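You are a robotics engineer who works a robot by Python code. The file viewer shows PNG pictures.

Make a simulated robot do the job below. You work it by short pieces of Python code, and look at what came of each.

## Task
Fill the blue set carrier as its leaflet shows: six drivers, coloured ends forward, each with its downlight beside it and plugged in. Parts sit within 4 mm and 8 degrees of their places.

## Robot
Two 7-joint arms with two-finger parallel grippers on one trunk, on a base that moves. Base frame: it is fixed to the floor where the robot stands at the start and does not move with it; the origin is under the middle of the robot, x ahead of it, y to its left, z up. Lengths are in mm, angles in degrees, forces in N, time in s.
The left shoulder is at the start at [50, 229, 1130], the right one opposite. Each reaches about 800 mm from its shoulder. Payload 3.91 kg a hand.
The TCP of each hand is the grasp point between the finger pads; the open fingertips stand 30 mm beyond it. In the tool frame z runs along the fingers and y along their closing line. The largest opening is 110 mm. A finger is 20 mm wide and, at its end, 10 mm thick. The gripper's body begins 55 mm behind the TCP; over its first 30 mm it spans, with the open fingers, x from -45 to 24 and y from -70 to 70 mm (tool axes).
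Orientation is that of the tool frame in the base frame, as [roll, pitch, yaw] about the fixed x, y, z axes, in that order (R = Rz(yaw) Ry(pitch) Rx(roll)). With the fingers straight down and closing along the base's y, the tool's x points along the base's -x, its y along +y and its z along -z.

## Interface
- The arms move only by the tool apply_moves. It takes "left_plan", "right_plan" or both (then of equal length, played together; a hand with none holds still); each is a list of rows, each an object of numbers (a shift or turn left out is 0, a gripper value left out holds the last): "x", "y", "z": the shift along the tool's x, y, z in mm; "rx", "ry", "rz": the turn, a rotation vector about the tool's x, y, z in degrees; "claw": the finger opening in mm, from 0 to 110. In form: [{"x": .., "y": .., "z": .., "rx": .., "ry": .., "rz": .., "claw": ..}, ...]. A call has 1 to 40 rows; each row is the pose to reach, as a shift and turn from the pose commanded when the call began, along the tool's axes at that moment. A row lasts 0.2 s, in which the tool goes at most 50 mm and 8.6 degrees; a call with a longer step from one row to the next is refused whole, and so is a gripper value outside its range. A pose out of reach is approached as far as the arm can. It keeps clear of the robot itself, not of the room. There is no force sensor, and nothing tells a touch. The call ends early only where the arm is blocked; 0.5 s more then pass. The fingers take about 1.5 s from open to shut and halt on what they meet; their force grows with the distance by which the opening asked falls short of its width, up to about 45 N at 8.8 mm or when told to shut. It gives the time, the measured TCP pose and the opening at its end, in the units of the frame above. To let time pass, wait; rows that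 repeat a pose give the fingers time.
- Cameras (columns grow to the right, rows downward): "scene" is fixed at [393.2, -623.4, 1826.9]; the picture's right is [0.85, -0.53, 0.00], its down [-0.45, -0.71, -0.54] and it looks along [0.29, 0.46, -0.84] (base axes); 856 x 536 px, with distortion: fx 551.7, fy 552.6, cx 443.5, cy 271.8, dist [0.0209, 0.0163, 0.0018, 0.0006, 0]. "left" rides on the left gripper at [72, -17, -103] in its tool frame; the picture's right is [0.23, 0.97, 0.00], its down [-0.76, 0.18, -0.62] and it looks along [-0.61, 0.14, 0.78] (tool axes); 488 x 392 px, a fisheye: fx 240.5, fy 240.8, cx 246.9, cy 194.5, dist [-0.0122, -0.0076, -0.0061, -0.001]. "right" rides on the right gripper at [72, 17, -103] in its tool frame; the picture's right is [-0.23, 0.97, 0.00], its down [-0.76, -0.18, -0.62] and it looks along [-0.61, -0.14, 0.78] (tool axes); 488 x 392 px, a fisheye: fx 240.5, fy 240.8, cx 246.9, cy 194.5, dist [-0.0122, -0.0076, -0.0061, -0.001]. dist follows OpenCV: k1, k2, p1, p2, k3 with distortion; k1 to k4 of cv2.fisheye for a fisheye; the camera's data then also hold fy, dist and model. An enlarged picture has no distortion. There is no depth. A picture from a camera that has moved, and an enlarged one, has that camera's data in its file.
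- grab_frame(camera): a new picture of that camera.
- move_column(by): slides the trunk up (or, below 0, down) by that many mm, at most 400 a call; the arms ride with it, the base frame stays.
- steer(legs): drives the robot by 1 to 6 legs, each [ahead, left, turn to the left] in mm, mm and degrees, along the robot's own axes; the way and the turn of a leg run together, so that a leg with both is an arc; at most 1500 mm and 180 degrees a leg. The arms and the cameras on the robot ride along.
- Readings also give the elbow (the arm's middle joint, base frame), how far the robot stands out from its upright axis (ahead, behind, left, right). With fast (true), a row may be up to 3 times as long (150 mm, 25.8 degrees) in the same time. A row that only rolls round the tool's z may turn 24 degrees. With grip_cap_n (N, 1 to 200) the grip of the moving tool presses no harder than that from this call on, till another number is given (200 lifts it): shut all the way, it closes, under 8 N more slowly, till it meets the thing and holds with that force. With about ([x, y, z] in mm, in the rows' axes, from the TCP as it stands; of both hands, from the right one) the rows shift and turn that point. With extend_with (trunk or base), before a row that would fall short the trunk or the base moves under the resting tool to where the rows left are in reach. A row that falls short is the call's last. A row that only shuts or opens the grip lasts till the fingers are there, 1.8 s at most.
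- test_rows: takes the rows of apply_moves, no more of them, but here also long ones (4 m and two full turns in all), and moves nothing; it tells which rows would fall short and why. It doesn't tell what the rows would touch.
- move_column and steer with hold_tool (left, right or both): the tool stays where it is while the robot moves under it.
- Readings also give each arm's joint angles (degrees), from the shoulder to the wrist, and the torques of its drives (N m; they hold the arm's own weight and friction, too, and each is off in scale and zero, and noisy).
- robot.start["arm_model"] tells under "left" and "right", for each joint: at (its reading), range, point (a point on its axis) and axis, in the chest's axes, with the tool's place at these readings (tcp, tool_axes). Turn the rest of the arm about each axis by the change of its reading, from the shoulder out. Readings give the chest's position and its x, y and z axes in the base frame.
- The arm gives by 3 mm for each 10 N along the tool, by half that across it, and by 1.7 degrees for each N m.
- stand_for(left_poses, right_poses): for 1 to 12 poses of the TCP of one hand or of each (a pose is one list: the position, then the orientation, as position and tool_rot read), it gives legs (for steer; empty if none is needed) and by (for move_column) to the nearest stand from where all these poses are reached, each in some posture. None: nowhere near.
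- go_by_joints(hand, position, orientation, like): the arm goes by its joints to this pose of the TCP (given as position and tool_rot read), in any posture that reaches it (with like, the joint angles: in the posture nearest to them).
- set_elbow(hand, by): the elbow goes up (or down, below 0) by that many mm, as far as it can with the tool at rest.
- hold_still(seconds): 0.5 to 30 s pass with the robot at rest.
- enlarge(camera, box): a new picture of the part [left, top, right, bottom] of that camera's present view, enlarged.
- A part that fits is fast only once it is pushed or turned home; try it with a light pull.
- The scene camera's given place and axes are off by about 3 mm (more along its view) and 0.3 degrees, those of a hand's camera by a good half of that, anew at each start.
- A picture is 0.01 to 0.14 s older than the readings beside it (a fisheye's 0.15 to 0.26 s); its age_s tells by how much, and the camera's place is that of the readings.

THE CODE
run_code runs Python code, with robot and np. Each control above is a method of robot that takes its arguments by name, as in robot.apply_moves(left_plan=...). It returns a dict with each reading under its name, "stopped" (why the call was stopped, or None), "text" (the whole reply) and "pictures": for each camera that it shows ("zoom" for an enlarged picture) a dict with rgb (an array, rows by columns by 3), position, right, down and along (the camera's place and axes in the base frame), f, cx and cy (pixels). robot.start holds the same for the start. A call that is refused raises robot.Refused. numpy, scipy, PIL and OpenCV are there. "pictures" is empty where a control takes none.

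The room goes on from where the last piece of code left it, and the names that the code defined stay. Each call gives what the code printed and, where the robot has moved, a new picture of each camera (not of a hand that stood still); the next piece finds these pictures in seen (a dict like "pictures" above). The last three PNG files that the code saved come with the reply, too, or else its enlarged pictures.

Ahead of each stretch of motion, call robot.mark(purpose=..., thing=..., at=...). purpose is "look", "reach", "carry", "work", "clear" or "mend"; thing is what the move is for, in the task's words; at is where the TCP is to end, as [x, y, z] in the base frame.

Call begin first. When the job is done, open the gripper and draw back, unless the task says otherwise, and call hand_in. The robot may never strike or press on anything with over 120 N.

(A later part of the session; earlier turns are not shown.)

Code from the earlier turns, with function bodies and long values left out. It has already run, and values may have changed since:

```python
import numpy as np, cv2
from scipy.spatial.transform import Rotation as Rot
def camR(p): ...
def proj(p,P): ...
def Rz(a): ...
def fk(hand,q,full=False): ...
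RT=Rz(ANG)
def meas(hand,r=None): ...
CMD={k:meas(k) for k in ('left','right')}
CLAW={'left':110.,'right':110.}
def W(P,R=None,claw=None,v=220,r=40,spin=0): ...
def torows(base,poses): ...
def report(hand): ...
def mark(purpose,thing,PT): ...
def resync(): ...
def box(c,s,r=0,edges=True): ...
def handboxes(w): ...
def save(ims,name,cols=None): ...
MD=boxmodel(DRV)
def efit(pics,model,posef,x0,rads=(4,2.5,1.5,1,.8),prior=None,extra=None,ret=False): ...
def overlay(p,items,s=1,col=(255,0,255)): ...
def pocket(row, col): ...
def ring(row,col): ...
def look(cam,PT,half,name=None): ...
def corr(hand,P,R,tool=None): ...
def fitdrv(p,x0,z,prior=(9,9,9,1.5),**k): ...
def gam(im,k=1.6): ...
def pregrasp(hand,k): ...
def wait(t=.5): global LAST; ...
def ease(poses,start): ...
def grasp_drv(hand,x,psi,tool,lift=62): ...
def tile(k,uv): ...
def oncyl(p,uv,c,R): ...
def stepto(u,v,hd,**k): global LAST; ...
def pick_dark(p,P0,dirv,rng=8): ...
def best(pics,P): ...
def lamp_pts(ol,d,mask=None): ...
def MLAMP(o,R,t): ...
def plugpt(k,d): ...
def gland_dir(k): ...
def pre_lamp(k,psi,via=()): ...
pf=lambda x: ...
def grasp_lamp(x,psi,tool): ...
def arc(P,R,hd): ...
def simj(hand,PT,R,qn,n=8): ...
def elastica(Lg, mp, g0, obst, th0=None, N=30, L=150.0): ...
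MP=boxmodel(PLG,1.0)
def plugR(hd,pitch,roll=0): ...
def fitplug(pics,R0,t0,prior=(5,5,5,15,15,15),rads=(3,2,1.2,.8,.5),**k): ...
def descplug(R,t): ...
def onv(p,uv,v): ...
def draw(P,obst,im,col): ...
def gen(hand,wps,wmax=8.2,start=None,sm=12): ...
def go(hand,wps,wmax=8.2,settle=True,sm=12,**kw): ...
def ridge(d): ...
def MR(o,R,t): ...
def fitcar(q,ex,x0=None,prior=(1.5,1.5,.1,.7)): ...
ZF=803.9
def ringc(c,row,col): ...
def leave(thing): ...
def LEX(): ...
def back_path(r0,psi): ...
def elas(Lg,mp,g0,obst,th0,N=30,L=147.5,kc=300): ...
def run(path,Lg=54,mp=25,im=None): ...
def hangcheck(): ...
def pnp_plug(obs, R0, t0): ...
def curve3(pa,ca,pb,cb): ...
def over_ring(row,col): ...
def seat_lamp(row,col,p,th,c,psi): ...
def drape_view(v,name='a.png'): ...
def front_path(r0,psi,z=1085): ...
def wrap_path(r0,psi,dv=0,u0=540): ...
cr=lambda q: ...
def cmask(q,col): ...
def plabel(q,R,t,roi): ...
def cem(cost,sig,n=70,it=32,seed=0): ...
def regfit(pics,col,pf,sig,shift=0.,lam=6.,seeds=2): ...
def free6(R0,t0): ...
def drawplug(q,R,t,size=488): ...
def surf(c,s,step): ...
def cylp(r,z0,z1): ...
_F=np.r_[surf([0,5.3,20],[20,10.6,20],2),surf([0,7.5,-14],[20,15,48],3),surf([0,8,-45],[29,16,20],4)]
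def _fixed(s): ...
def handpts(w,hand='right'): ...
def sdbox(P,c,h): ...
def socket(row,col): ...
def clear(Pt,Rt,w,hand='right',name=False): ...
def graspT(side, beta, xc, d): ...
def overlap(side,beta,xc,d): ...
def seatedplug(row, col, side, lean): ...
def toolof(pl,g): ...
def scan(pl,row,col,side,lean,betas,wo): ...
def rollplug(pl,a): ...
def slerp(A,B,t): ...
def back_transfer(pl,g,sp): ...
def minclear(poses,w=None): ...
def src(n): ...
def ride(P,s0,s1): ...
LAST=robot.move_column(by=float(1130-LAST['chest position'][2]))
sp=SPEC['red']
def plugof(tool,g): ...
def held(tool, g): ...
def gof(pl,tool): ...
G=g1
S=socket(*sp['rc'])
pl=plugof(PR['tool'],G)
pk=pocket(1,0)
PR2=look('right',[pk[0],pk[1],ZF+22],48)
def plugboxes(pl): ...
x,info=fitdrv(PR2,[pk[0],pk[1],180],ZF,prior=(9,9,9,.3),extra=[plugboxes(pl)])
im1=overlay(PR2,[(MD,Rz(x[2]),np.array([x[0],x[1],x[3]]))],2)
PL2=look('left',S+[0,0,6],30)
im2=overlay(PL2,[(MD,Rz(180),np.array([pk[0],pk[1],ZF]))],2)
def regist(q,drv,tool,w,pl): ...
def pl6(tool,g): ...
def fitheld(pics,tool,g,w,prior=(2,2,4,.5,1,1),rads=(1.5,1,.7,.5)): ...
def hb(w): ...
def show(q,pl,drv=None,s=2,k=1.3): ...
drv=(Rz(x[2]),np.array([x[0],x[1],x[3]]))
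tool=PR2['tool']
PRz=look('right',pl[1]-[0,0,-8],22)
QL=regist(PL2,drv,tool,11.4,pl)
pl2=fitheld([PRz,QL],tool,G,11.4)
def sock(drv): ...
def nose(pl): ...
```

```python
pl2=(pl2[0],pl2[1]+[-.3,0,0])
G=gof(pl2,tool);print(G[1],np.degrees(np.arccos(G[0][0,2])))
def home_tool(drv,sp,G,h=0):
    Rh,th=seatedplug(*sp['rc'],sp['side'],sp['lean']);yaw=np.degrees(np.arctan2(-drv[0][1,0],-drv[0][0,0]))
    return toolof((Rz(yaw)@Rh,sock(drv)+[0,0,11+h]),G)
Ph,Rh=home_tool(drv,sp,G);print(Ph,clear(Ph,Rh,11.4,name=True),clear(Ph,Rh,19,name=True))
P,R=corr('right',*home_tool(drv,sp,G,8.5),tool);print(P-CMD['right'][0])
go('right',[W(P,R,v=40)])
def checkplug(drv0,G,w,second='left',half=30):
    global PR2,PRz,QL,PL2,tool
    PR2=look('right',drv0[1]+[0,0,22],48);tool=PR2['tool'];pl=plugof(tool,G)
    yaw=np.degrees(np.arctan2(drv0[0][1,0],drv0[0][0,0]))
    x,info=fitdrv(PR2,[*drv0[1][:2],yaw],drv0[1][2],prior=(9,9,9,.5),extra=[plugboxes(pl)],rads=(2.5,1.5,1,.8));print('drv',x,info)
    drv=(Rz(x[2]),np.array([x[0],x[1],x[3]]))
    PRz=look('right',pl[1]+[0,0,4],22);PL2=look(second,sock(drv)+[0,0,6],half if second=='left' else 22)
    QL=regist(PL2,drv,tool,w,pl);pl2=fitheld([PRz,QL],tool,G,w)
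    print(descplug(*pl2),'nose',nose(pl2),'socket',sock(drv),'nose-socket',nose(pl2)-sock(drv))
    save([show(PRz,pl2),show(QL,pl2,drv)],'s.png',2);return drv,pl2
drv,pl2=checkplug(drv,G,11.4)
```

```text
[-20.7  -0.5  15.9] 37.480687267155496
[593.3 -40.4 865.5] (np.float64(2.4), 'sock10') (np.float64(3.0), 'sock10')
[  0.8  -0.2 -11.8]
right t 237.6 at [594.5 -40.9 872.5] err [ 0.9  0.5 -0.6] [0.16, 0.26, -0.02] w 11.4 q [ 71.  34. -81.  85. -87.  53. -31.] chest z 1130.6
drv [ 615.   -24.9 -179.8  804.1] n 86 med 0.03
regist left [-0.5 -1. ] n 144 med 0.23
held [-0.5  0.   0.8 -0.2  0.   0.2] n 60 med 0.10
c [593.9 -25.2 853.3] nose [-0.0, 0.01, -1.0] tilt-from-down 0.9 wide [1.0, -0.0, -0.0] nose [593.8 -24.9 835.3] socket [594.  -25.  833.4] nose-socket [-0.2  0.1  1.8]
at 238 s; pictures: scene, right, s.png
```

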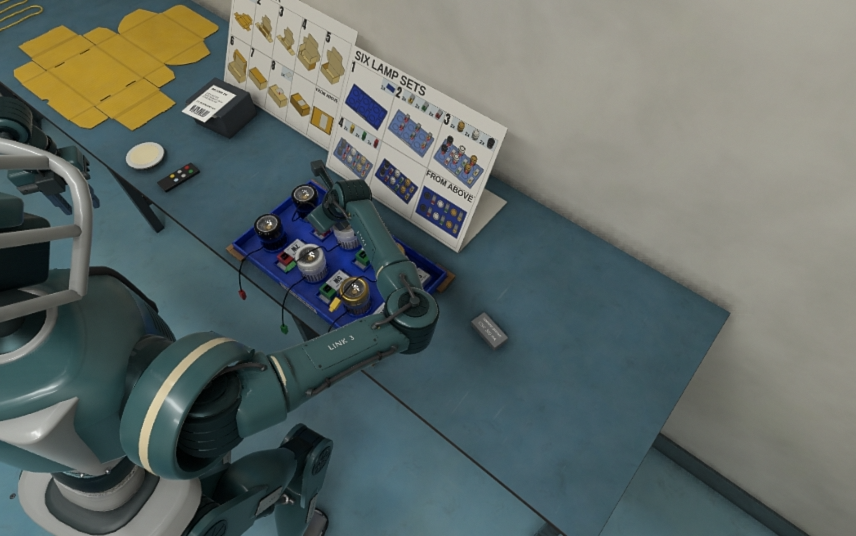

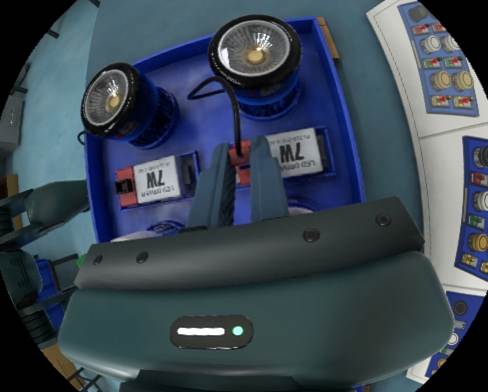

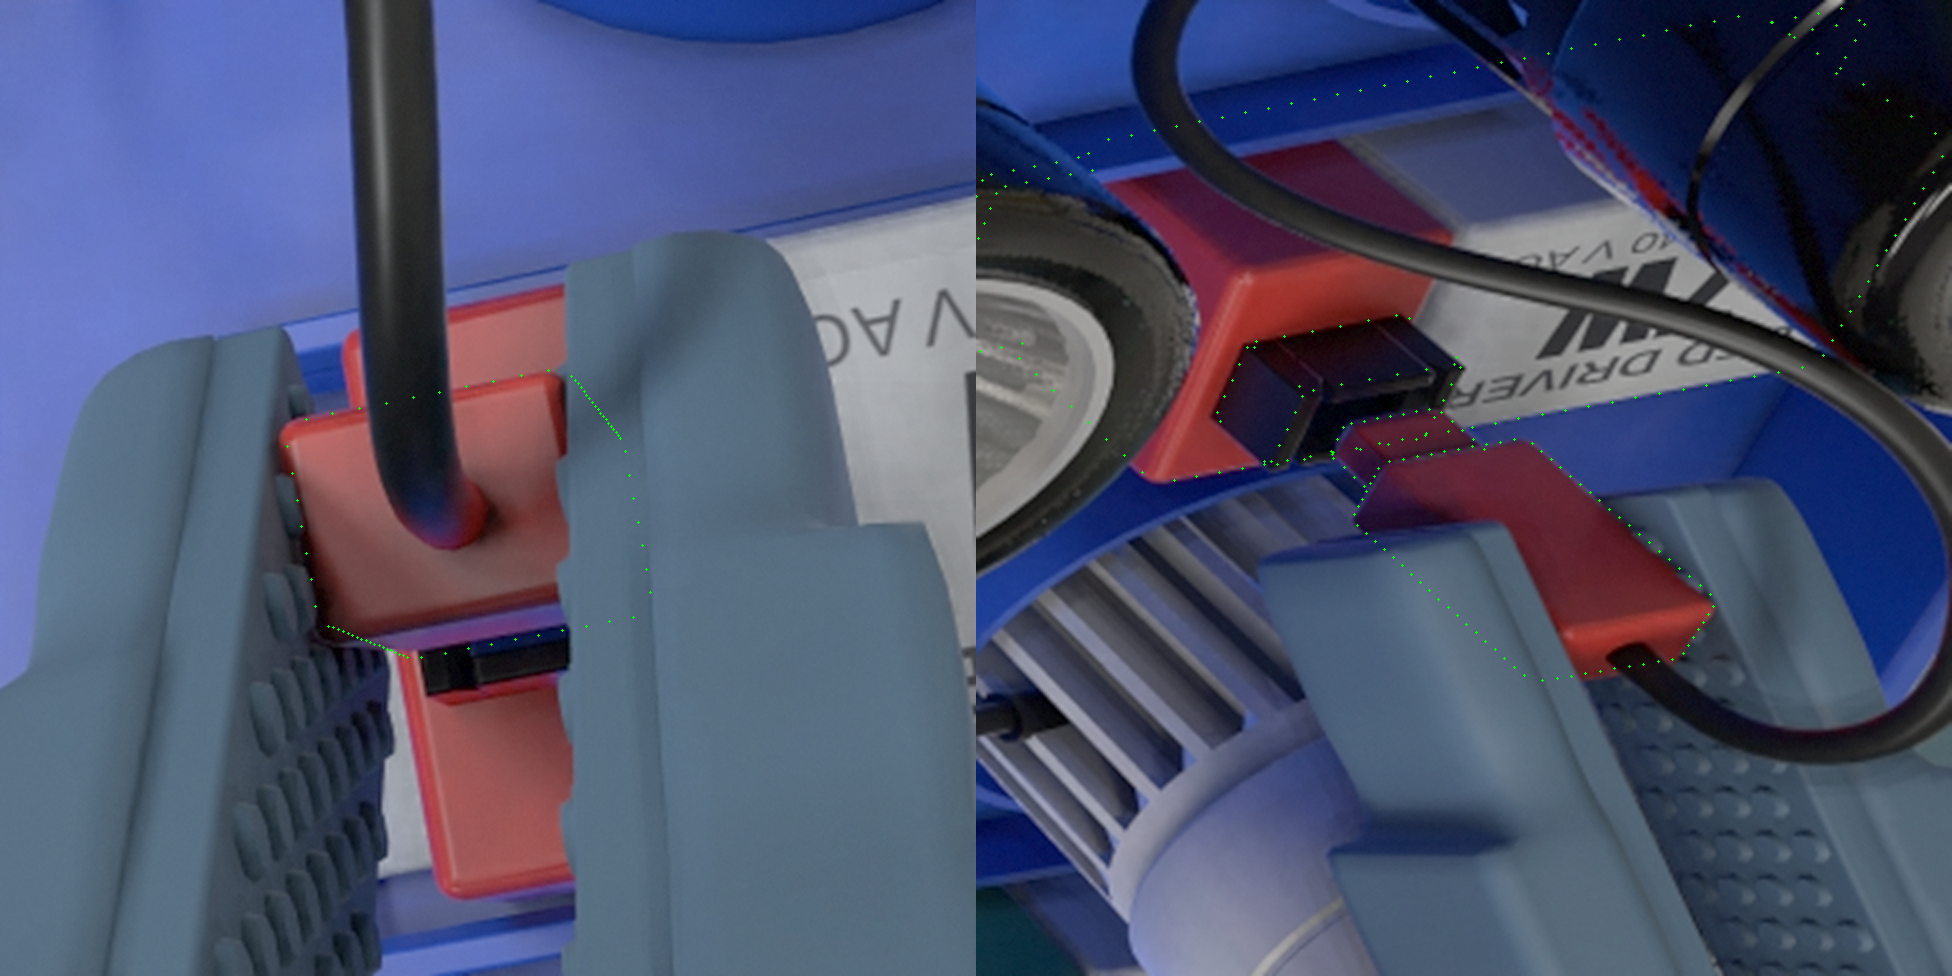

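```python
Pc=CMD['right'][0].copy();m0=meas('right')[0];tq0=np.array(LAST['right_joint torques'])
mark('work','red plug into the back red driver',Pc-[0,0,9])
go('right',[W(Pc-[0,0,12],v=15)],sm=6)
print('moved',meas('right')[0]-m0,'dtq',np.array(LAST['right_joint torques'])-tq0)
drv,pl2=checkplug(drv,G,11.4)
```

```text
right t 239.1 at [593.1 -42.  869.1] err [-0.4 -0.7  8. ] [0.37, -0.05, -0.06] w 11.4 q [ 70.  34. -81.  85. -87.  52. -32.] chest z 1130.7
moved [-1.3 -1.1 -3.4] dtq [-3.7 -0.2 -3.4 -0.7 -0.3  0.7 -0.1]
drv [ 614.2  -24.1 -180.1  805.7] n 82 med 0.03
regist left [-0.6 -1.1] n 130 med 0.17
held [-0.3 -0.1 -0.2  0.1 -1.   0.3] n 57 med 0.11
c [593.5 -25.5 849.1] nose [0.02, 0.0, -1.0] tilt-from-down 1.2 wide [1.0, -0.0, 0.02] nose [593.9 -25.5 831.1] socket [593.2 -24.1 835. ] nose-socket [ 0.7 -1.4 -3.8]
at 239 s; pictures: scene, right, s.png
```

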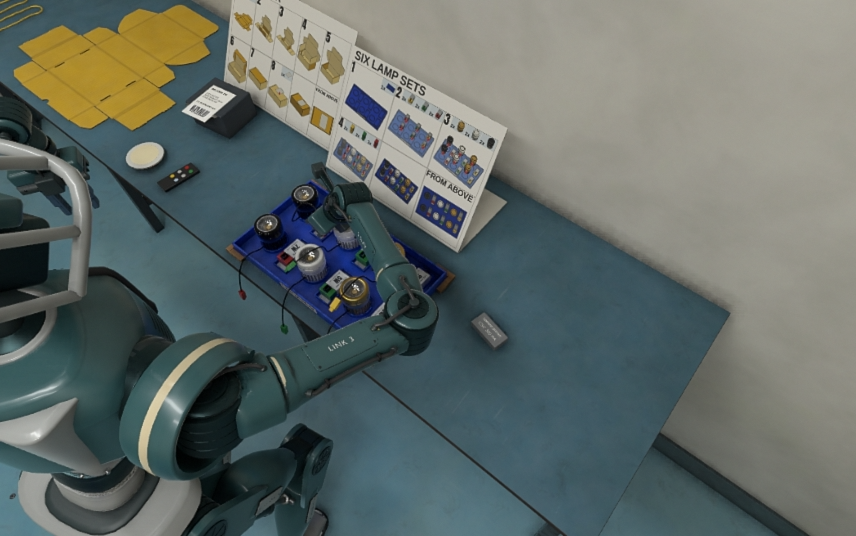

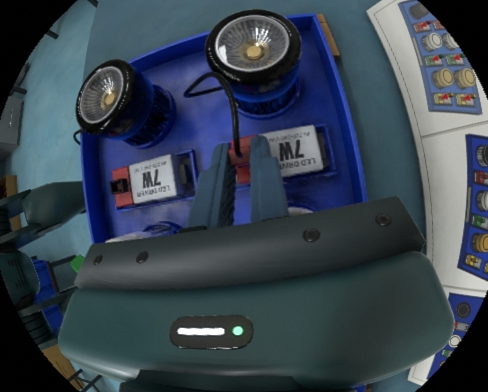

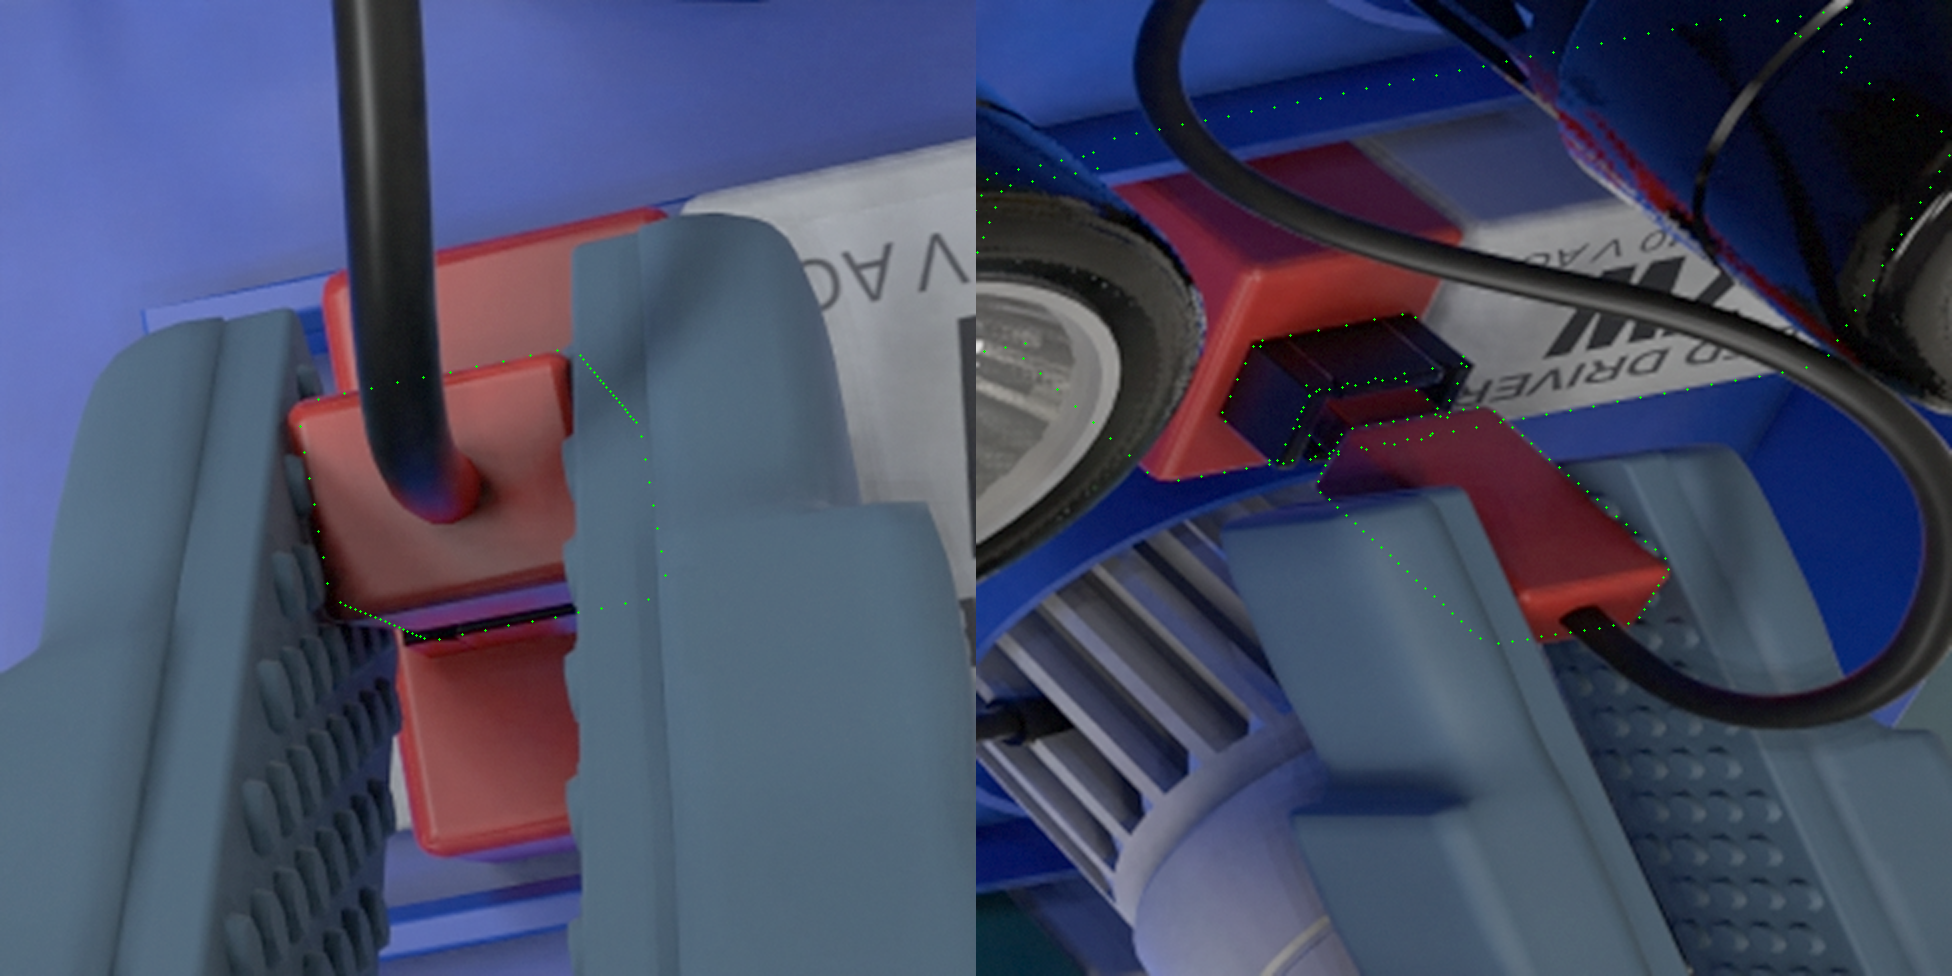

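```python
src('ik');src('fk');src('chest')
Pt,Rt=tool
Pp=handpts(11.4)@Rt.T+Pt;c=ring(1,1)
q=np.c_[np.linalg.norm(Pp[:,:2]-c[:2],axis=1)-26.6,Pp[:,2]-(ZF+69.2-2.7)];d=np.linalg.norm(np.maximum(q,0),axis=1)+np.minimum(q.max(1),0)-2.7
i=d.argmin();print(d[i],Pp[i],handpts(11.4)[i])
for z in np.unique(_F[:,2].round(0))[::-1][::3]:
    k=np.abs(_F[:,2]-z)<.6;print(z,_F[k].min(0)[:2],_F[k].max(0)[:2])
Q=look('scene',[605,-70,860],60);Q2=look('left',[605,-60,860],70)
save([gam(Q['rgb'],1.4),gam(Q2['rgb'],1.4)],'s.png',2)
print(LAST['text'])
```

```text
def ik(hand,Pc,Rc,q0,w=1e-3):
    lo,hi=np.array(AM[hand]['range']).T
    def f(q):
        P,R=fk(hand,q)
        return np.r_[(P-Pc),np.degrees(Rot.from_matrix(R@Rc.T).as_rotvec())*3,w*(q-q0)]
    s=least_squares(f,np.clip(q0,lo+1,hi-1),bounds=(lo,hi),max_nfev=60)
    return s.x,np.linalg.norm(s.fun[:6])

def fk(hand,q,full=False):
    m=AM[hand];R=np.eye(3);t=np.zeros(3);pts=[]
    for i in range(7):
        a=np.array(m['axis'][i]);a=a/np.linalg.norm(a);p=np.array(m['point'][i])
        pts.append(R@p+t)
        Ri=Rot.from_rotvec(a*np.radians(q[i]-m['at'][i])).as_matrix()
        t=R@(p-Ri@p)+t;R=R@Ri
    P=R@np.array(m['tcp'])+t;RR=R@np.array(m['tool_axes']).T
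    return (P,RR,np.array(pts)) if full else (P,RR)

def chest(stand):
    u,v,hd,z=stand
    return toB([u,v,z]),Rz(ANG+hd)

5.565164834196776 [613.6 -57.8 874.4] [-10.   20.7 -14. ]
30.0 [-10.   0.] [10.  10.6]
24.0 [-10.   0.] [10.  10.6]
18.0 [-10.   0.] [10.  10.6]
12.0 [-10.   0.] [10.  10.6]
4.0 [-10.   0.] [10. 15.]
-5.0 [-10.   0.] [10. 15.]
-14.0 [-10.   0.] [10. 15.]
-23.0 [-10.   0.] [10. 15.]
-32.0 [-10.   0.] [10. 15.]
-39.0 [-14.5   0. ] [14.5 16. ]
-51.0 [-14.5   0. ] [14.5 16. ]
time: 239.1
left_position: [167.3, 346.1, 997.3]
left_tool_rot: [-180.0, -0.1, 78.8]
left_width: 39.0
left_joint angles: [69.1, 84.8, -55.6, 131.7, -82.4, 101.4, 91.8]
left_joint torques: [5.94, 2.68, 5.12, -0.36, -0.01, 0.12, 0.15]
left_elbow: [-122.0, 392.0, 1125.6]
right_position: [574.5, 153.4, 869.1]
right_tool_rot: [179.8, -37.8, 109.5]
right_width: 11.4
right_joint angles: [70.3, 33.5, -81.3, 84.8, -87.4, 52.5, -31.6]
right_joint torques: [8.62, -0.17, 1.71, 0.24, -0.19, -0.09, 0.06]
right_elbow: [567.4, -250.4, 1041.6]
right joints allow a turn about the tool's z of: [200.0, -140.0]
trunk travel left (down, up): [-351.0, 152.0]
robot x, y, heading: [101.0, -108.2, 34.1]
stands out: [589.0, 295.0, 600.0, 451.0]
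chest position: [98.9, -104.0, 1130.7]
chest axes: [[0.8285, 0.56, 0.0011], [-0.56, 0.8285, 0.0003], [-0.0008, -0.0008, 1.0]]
at 239 s; pictures: s.png
```

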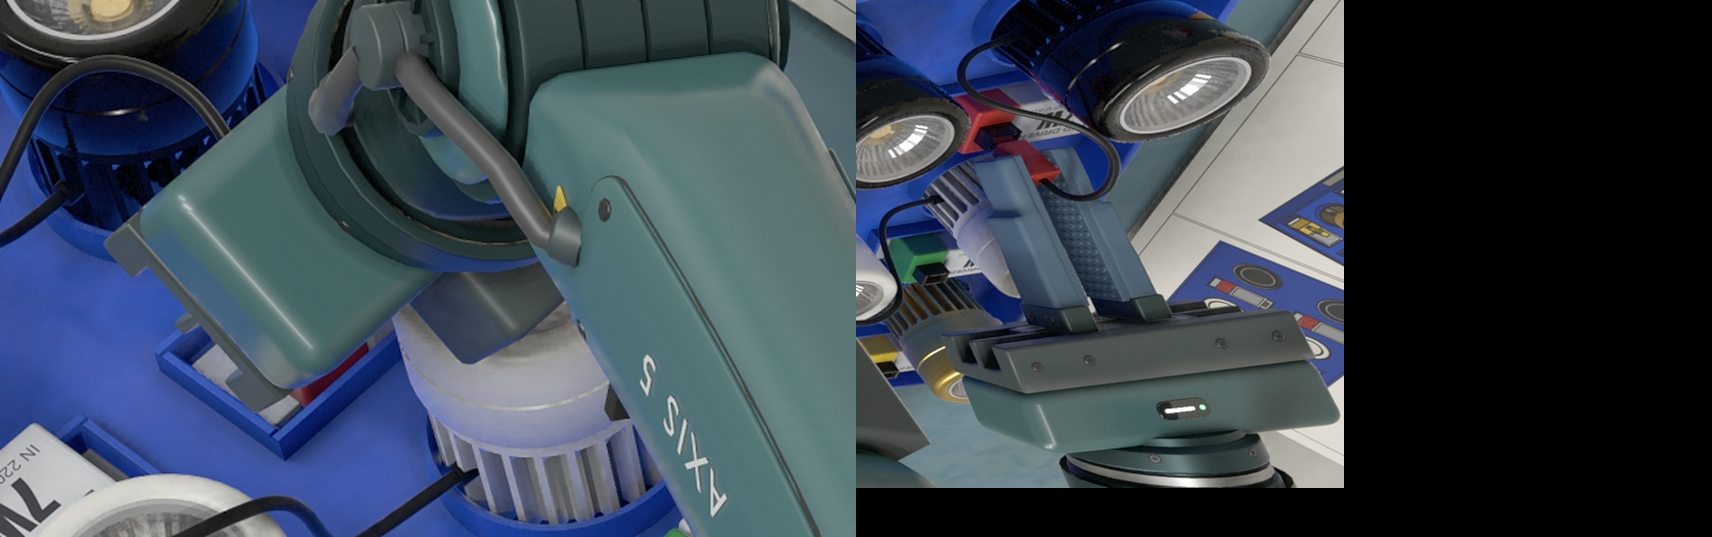

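```python
def jac(hand,q,ptool=np.zeros(3)):
    Rc=RT.T@np.array(LAST['chest axes']).T;P0,R0=fk(hand,q);J=np.zeros((6,7))
    for i in range(7):
        d=np.zeros(7);d[i]=.01;P,R=fk(hand,q+d)
        J[:3,i]=Rc@((P+R@ptool)-(P0+R0@ptool))/1000/np.radians(.01);J[3:,i]=Rc@Rot.from_matrix(R@R0.T).as_rotvec()/np.radians(.01)
    return J
q=np.array(LAST['right_joint angles']);dt=np.array(LAST['right_joint torques'])-tq0
pt=Rt.T@(nose(pl2)-Pt);J=jac('right',q,pt);print(J[:3].round(3).tolist());print(dt)
F=np.linalg.lstsq(J[:3].T,-dt,rcond=None)[0];print('F on tool',F,'resid',-dt-J[:3].T@F)
print(tq0)
```

```text
[[0.291, 0.322, 0.187, -0.369, -0.163, -0.119, -0.011], [0.078, -0.501, 0.152, 0.195, 0.077, -0.161, -0.001], [0.495, -0.065, 0.424, 0.118, 0.054, -0.113, -0.001]]
[-3.7 -0.2 -3.4 -0.7 -0.3  0.7 -0.1]
F on tool [ 0.1 -1.2  8. ] resid [-0.2  0.   0.2 -0.   0.   0.   0.1]
[12.3 -0.   5.2  0.9  0.1 -0.8  0.1]
at 239 s; pictures: none, as the robot has not moved
```

```python
def force(tq0,pt,hand='right'):
    q=np.array(LAST[hand+'_joint angles']);dt=np.array(LAST[hand+'_joint torques'])-tq0;J=jac(hand,q,pt)
    F=np.linalg.lstsq(J[:3].T,-dt,rcond=None)[0];print('F',F,'resid',np.abs(-dt-J[:3].T@F).max().round(2));return F
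go('right',[W(Pc-[0,0,18],v=15)],sm=6)
print('moved',meas('right')[0]-m0);force(tq0,pt)
drv2,pl2=checkplug(drv,G,11.4)
```

```text
right t 240.2 at [594.4 -41.3 864.9] err [0.9 0.1 9.8] [0.57, -0.13, 0.08] w 11.4 q [ 70.  33. -81.  84. -87.  52. -32.] chest z 1130.7
moved [-0.  -0.4 -7.6]
F [-3.5 -3.7 15. ] resid 0.35
drv [615.  -23.9 179.9 804.9] n 90 med 0.03
regist left [-1.4 -0.6] n 127 med 0.22
held [-0.6  0.   0.9 -0.1  0.1  0.3] n 55 med 0.09
c [594.2 -25.1 845.6] nose [0.0, 0.02, -1.0] tilt-from-down 1.4 wide [1.0, -0.0, 0.0] nose [594.3 -24.6 827.6] socket [594.  -23.9 834.2] nose-socket [ 0.3 -0.7 -6.6]
at 240 s; pictures: scene, right, s.png
```

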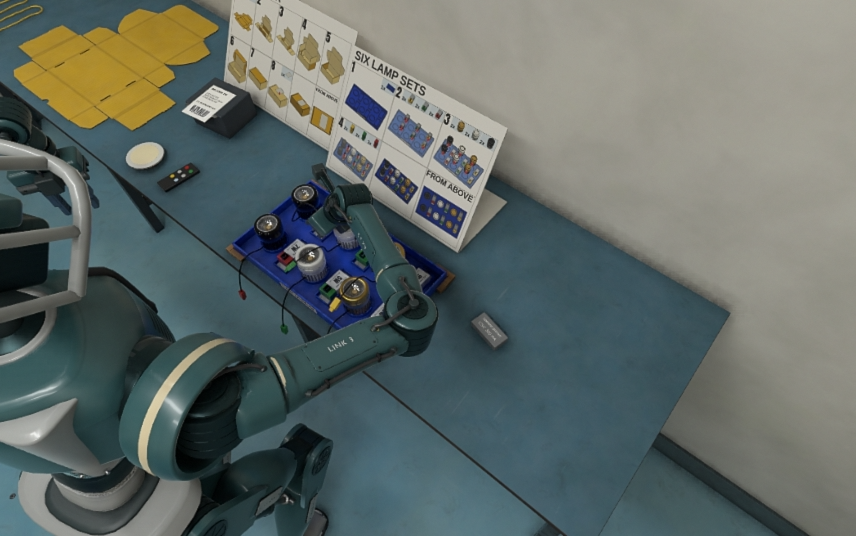

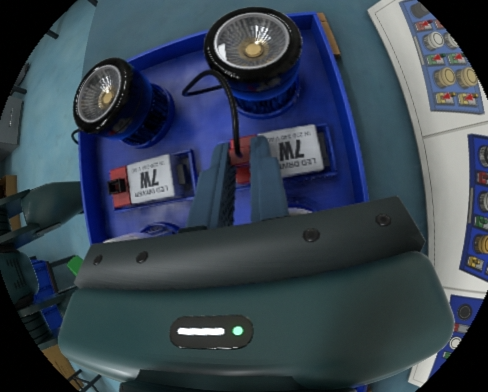

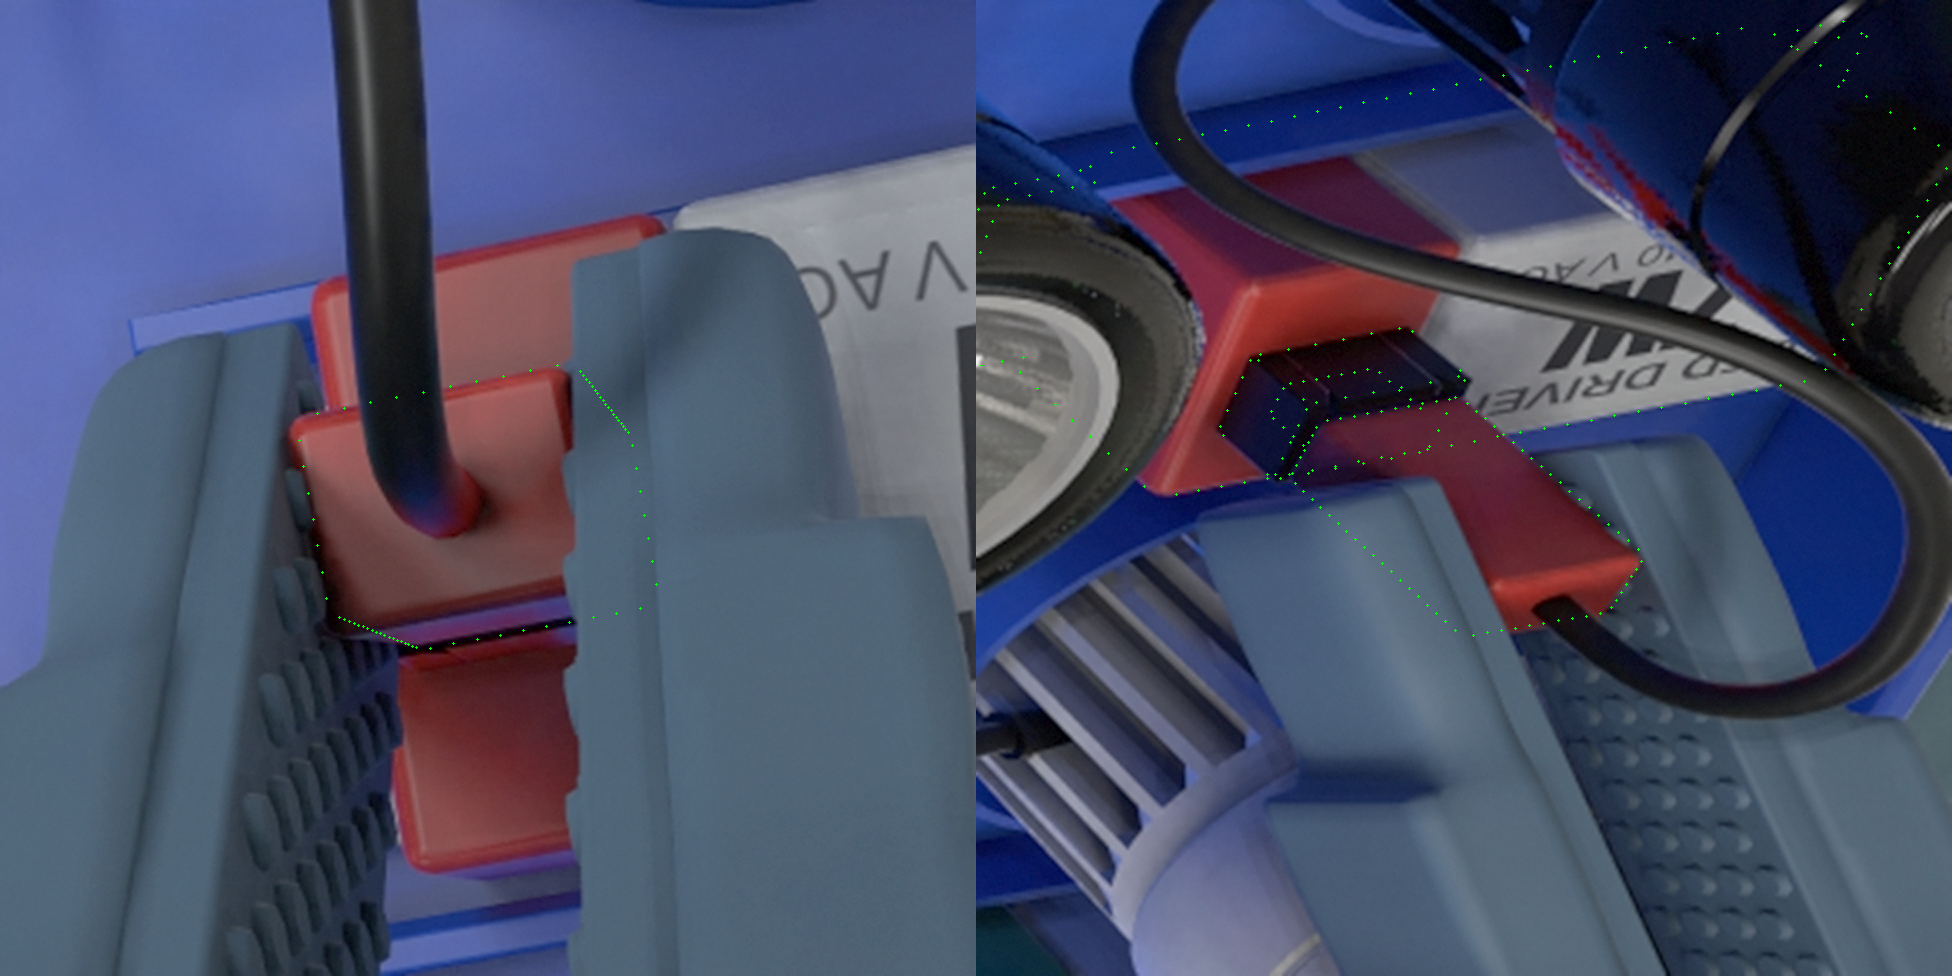

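```python
Z=look('left',sock(drv)+[0,0,0],16)
im=cv2.resize(gam(Z['rgb'],1.9),None,fx=2,fy=2,interpolation=cv2.INTER_CUBIC)
save([im],'s.png',1)
S0=sock(drv)
for d in ([1,0,0],[0,1,0],[0,0,1]): print((proj(Z,S0+d)-proj(Z,S0))*2)
```

```text
[11.3 -2.1]
[ 3.4 -6.7]
[8.2 7. ]
at 240 s; pictures: s.png
```

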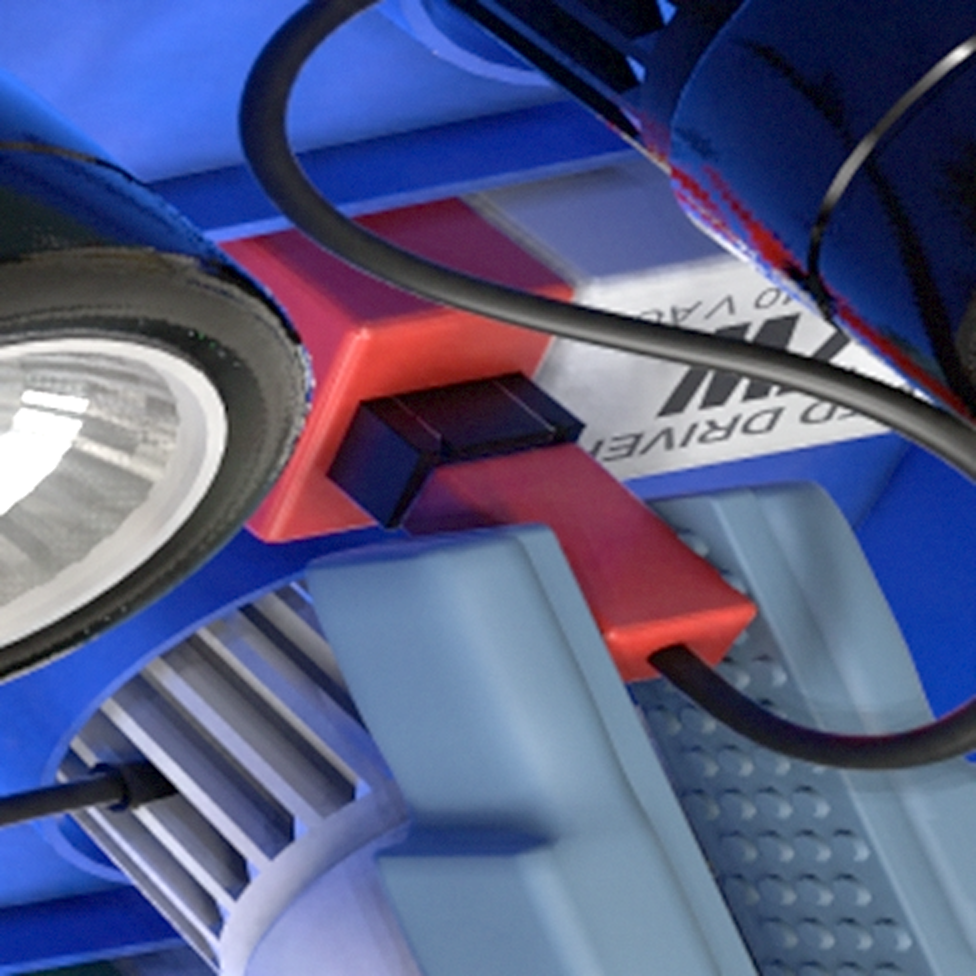

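```python
go('right',[W(Pc-[0,0,21.5],v=15)],sm=6)
print('moved',meas('right')[0]-m0);force(tq0,pt)
Z2=look('left',sock(drv)+[0,0,0],16)
save([cv2.resize(gam(z_['rgb'],1.9)[120:360,120:400],None,fx=3,fy=3,interpolation=cv2.INTER_CUBIC) for z_ in (Z,Z2)],'s.png',2)
```

```text
STOPPED None time: 241.1
left_position: [166.8, 345.6, 997.7]
left_tool_rot: [-180.0, -0.2, 78.8]
left_width: 39.0
left_joint angles: [69.1, 84.8, -55.6, 131.7, -82.4, 101.4, 91.8]
left_joint torques: [6.0, 3.13, 4.96, -0.78, 0.02, 0.11, 0.11]
left_elbow: [-122.0, 392.0, 1125.6]
right_position: [575.5, 154.5, 864.8]
right_tool_rot: [179.5, -38.1, 109.8]
right_width: 11.4
right_joint angles: [69.8, 33.3, -81.3, 84.4, -87.5, 52.0, -32.3]
right_joint torques: [4.98, -0.15, -1.93, -1.28, -0.81, 0.59, 0.15]
right_elbow: [564.1, -250.6, 1039.3]
right joints allow a turn about the tool's z of: [250.0, -140.0]
tru
right t 241.1 at [594.4 -41.3 864.8] err [ 0.9  0.1 13.2] [0.67, -0.29, 0.06] w 11.4 q [ 70.  33. -81.  84. -88.  52. -32.] chest z 1130.2
Traceback (most recent call last):
  File "code131", line 1, in <module>
    go('right',[W(Pc-[0,0,21.5],v=15)],sm=6)
    ~~^^^^^^^^^^^^^^^^^^^^^^^^^^^^^^^^^^^^^^
  File "code71", line 30, in go
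    return play({hand:ease(ps,CMD[hand]) if settle else ps},**kw)
  File "code17", line 69, in play
    raise RuntimeError('stopped')
RuntimeError: stopped
at 241 s; pictures: scene
```

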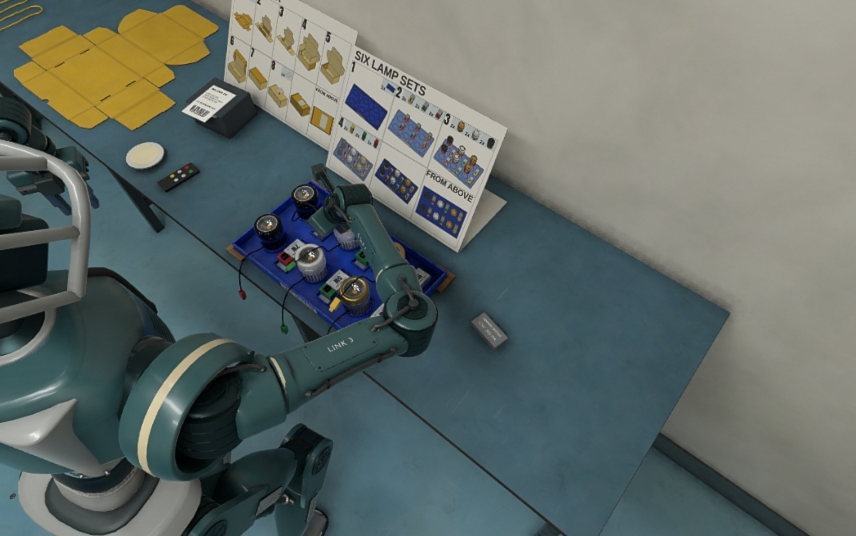

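```python
print(LAST['text'][600:]);force(tq0,pt)
r=robot.grab_frame(camera='right');print([k for k in r]);print(r['text'][:1500])
Z2=look('left',sock(drv)+[0,0,0],16)
save([cv2.resize(gam(z_['rgb'],1.9)[120:360,120:400],None,fx=3,fy=3,interpolation=cv2.INTER_CUBIC) for z_ in (Z,Z2)],'s.png',2)
print(Pc,P,R)
```

```text
nk travel left (down, up): [-351.0, 152.0]
robot x, y, heading: [101.0, -108.2, 34.1]
stands out: [589.0, 295.0, 600.0, 450.0]
chest position: [97.4, -104.5, 1130.2]
chest axes: [[0.8285, 0.56, 0.0022], [-0.56, 0.8285, 0.0003], [-0.0017, -0.0015, 1.0]]
F [-1.8 -3.4 17.5] resid 0.54
['stopped', 'text', 'taken', 'pictures']
taken
[593.6 -41.3 873.1] [593.6 -41.3 873.1] [[-0.   1.  -0. ]
 [ 0.8  0.   0.6]
 [ 0.6  0.  -0.8]]
at 241 s; pictures: s.png
```

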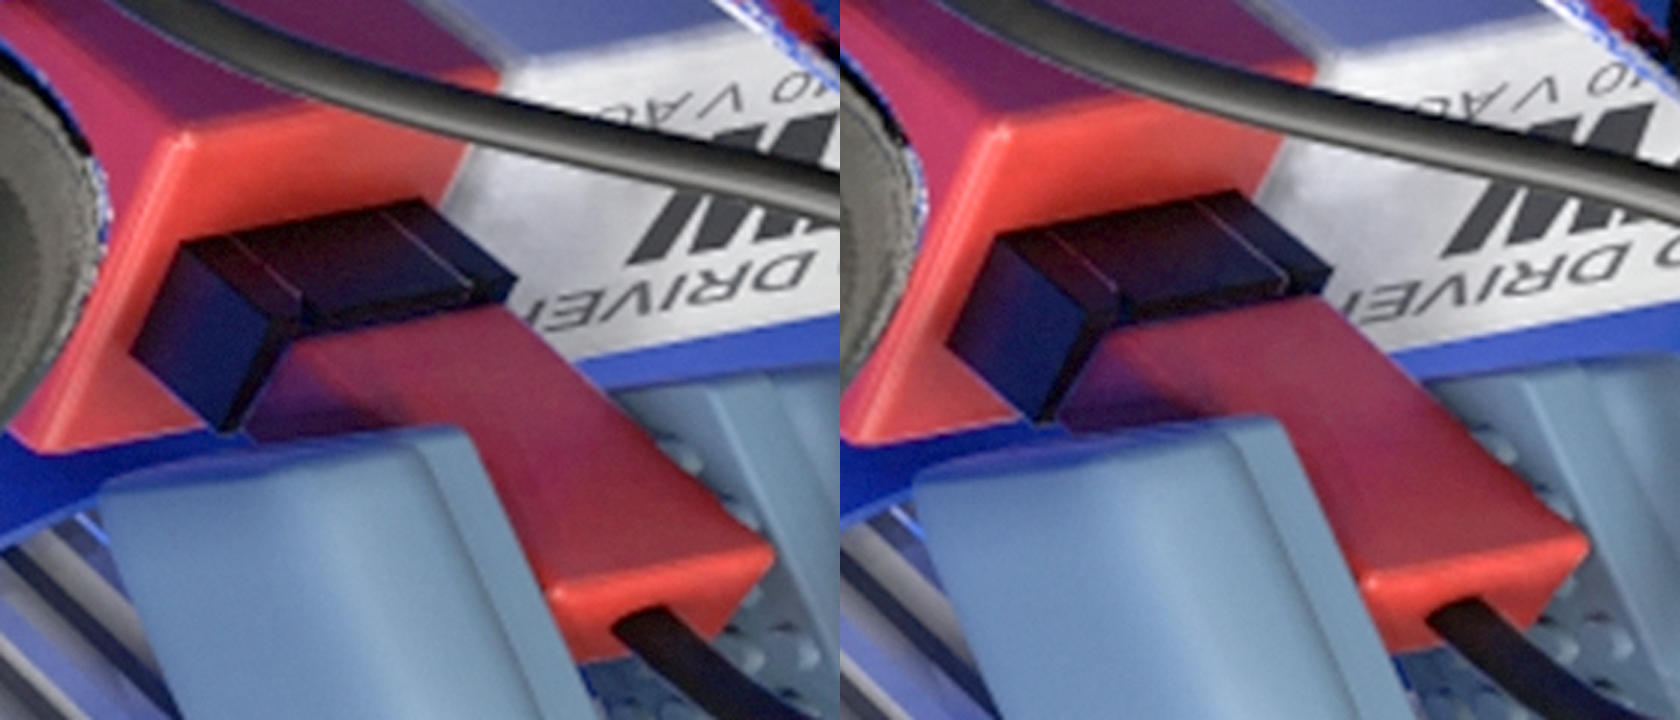

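```python
TOL=12
def play(plans,**kw):
    global LAST
    n=max(len(v) for v in plans.values())
    plans={h:v+[v[-1]]*(n-len(v)) for h,v in plans.items()}
    for i in range(0,n,40):
        r=robot.apply_moves(**{h+'_plan':torows(CMD[h],v[i:i+40]) for h,v in plans.items()},**kw);LAST=r
        for h,v in plans.items():
            CMD[h]=v[i:i+40][-1][:2];CLAW[h]=v[i:i+40][-1][2]
        if r['stopped'] or any(np.linalg.norm(meas(h)[0]-CMD[h][0])>TOL for h in plans):
            print('STOPPED',r['stopped'],r['text'][:600])
            for h in plans: report(h)
            if r['stopped']: resync()
            raise RuntimeError('stopped')
    for h in plans: report(h)
    return r
TOL=25
CMD['right']=(Pc-[0,0,21.5],R)
mark('work','red plug: light pull to check it holds',Pc-[0,0,4.2])
go('right',[W(Pc-[0,0,4.2],v=30)],sm=6)
print('moved',meas('right')[0]-m0);force(tq0,pt)
Z3=look('left',sock(drv)+[0,0,0],16)
drv3,pl3=checkplug(drv,G,11.4)
save([cv2.resize(gam(z_['rgb'],1.9)[60:360,80:400],None,fx=3,fy=3,interpolation=cv2.INTER_CUBIC) for z_ in (Z2,Z3)],'s2.png',2)
```

```text
right t 242.4 at [593.8 -40.6 868.7] err [ 0.2  0.7 -0.2] [-0.14, 0.18, 0.02] w 11.4 q [ 72.  33. -83.  85. -86.  52. -31.] chest z 1129.9
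moved [-0.7  0.2 -3.8]
F [-0.9 -1.2 -0.2] resid 0.31
drv [613.8 -23.3 179.9 808.2] n 88 med 0.03
regist left [ 1.1 -0.2] n 124 med 0.21
held [-0.7  0.5  3.9 -0.8  0.2  0.2] n 58 med 0.06
c [592.6 -23.9 849.4] nose [-0.01, 0.06, -1.0] tilt-from-down 3.7 wide [1.0, 0.0, -0.01] nose [592.5 -22.7 831.4] socket [592.8 -23.3 837.5] nose-socket [-0.4  0.5 -6.1]
at 242 s; pictures: scene, right, s.png, s2.png
```

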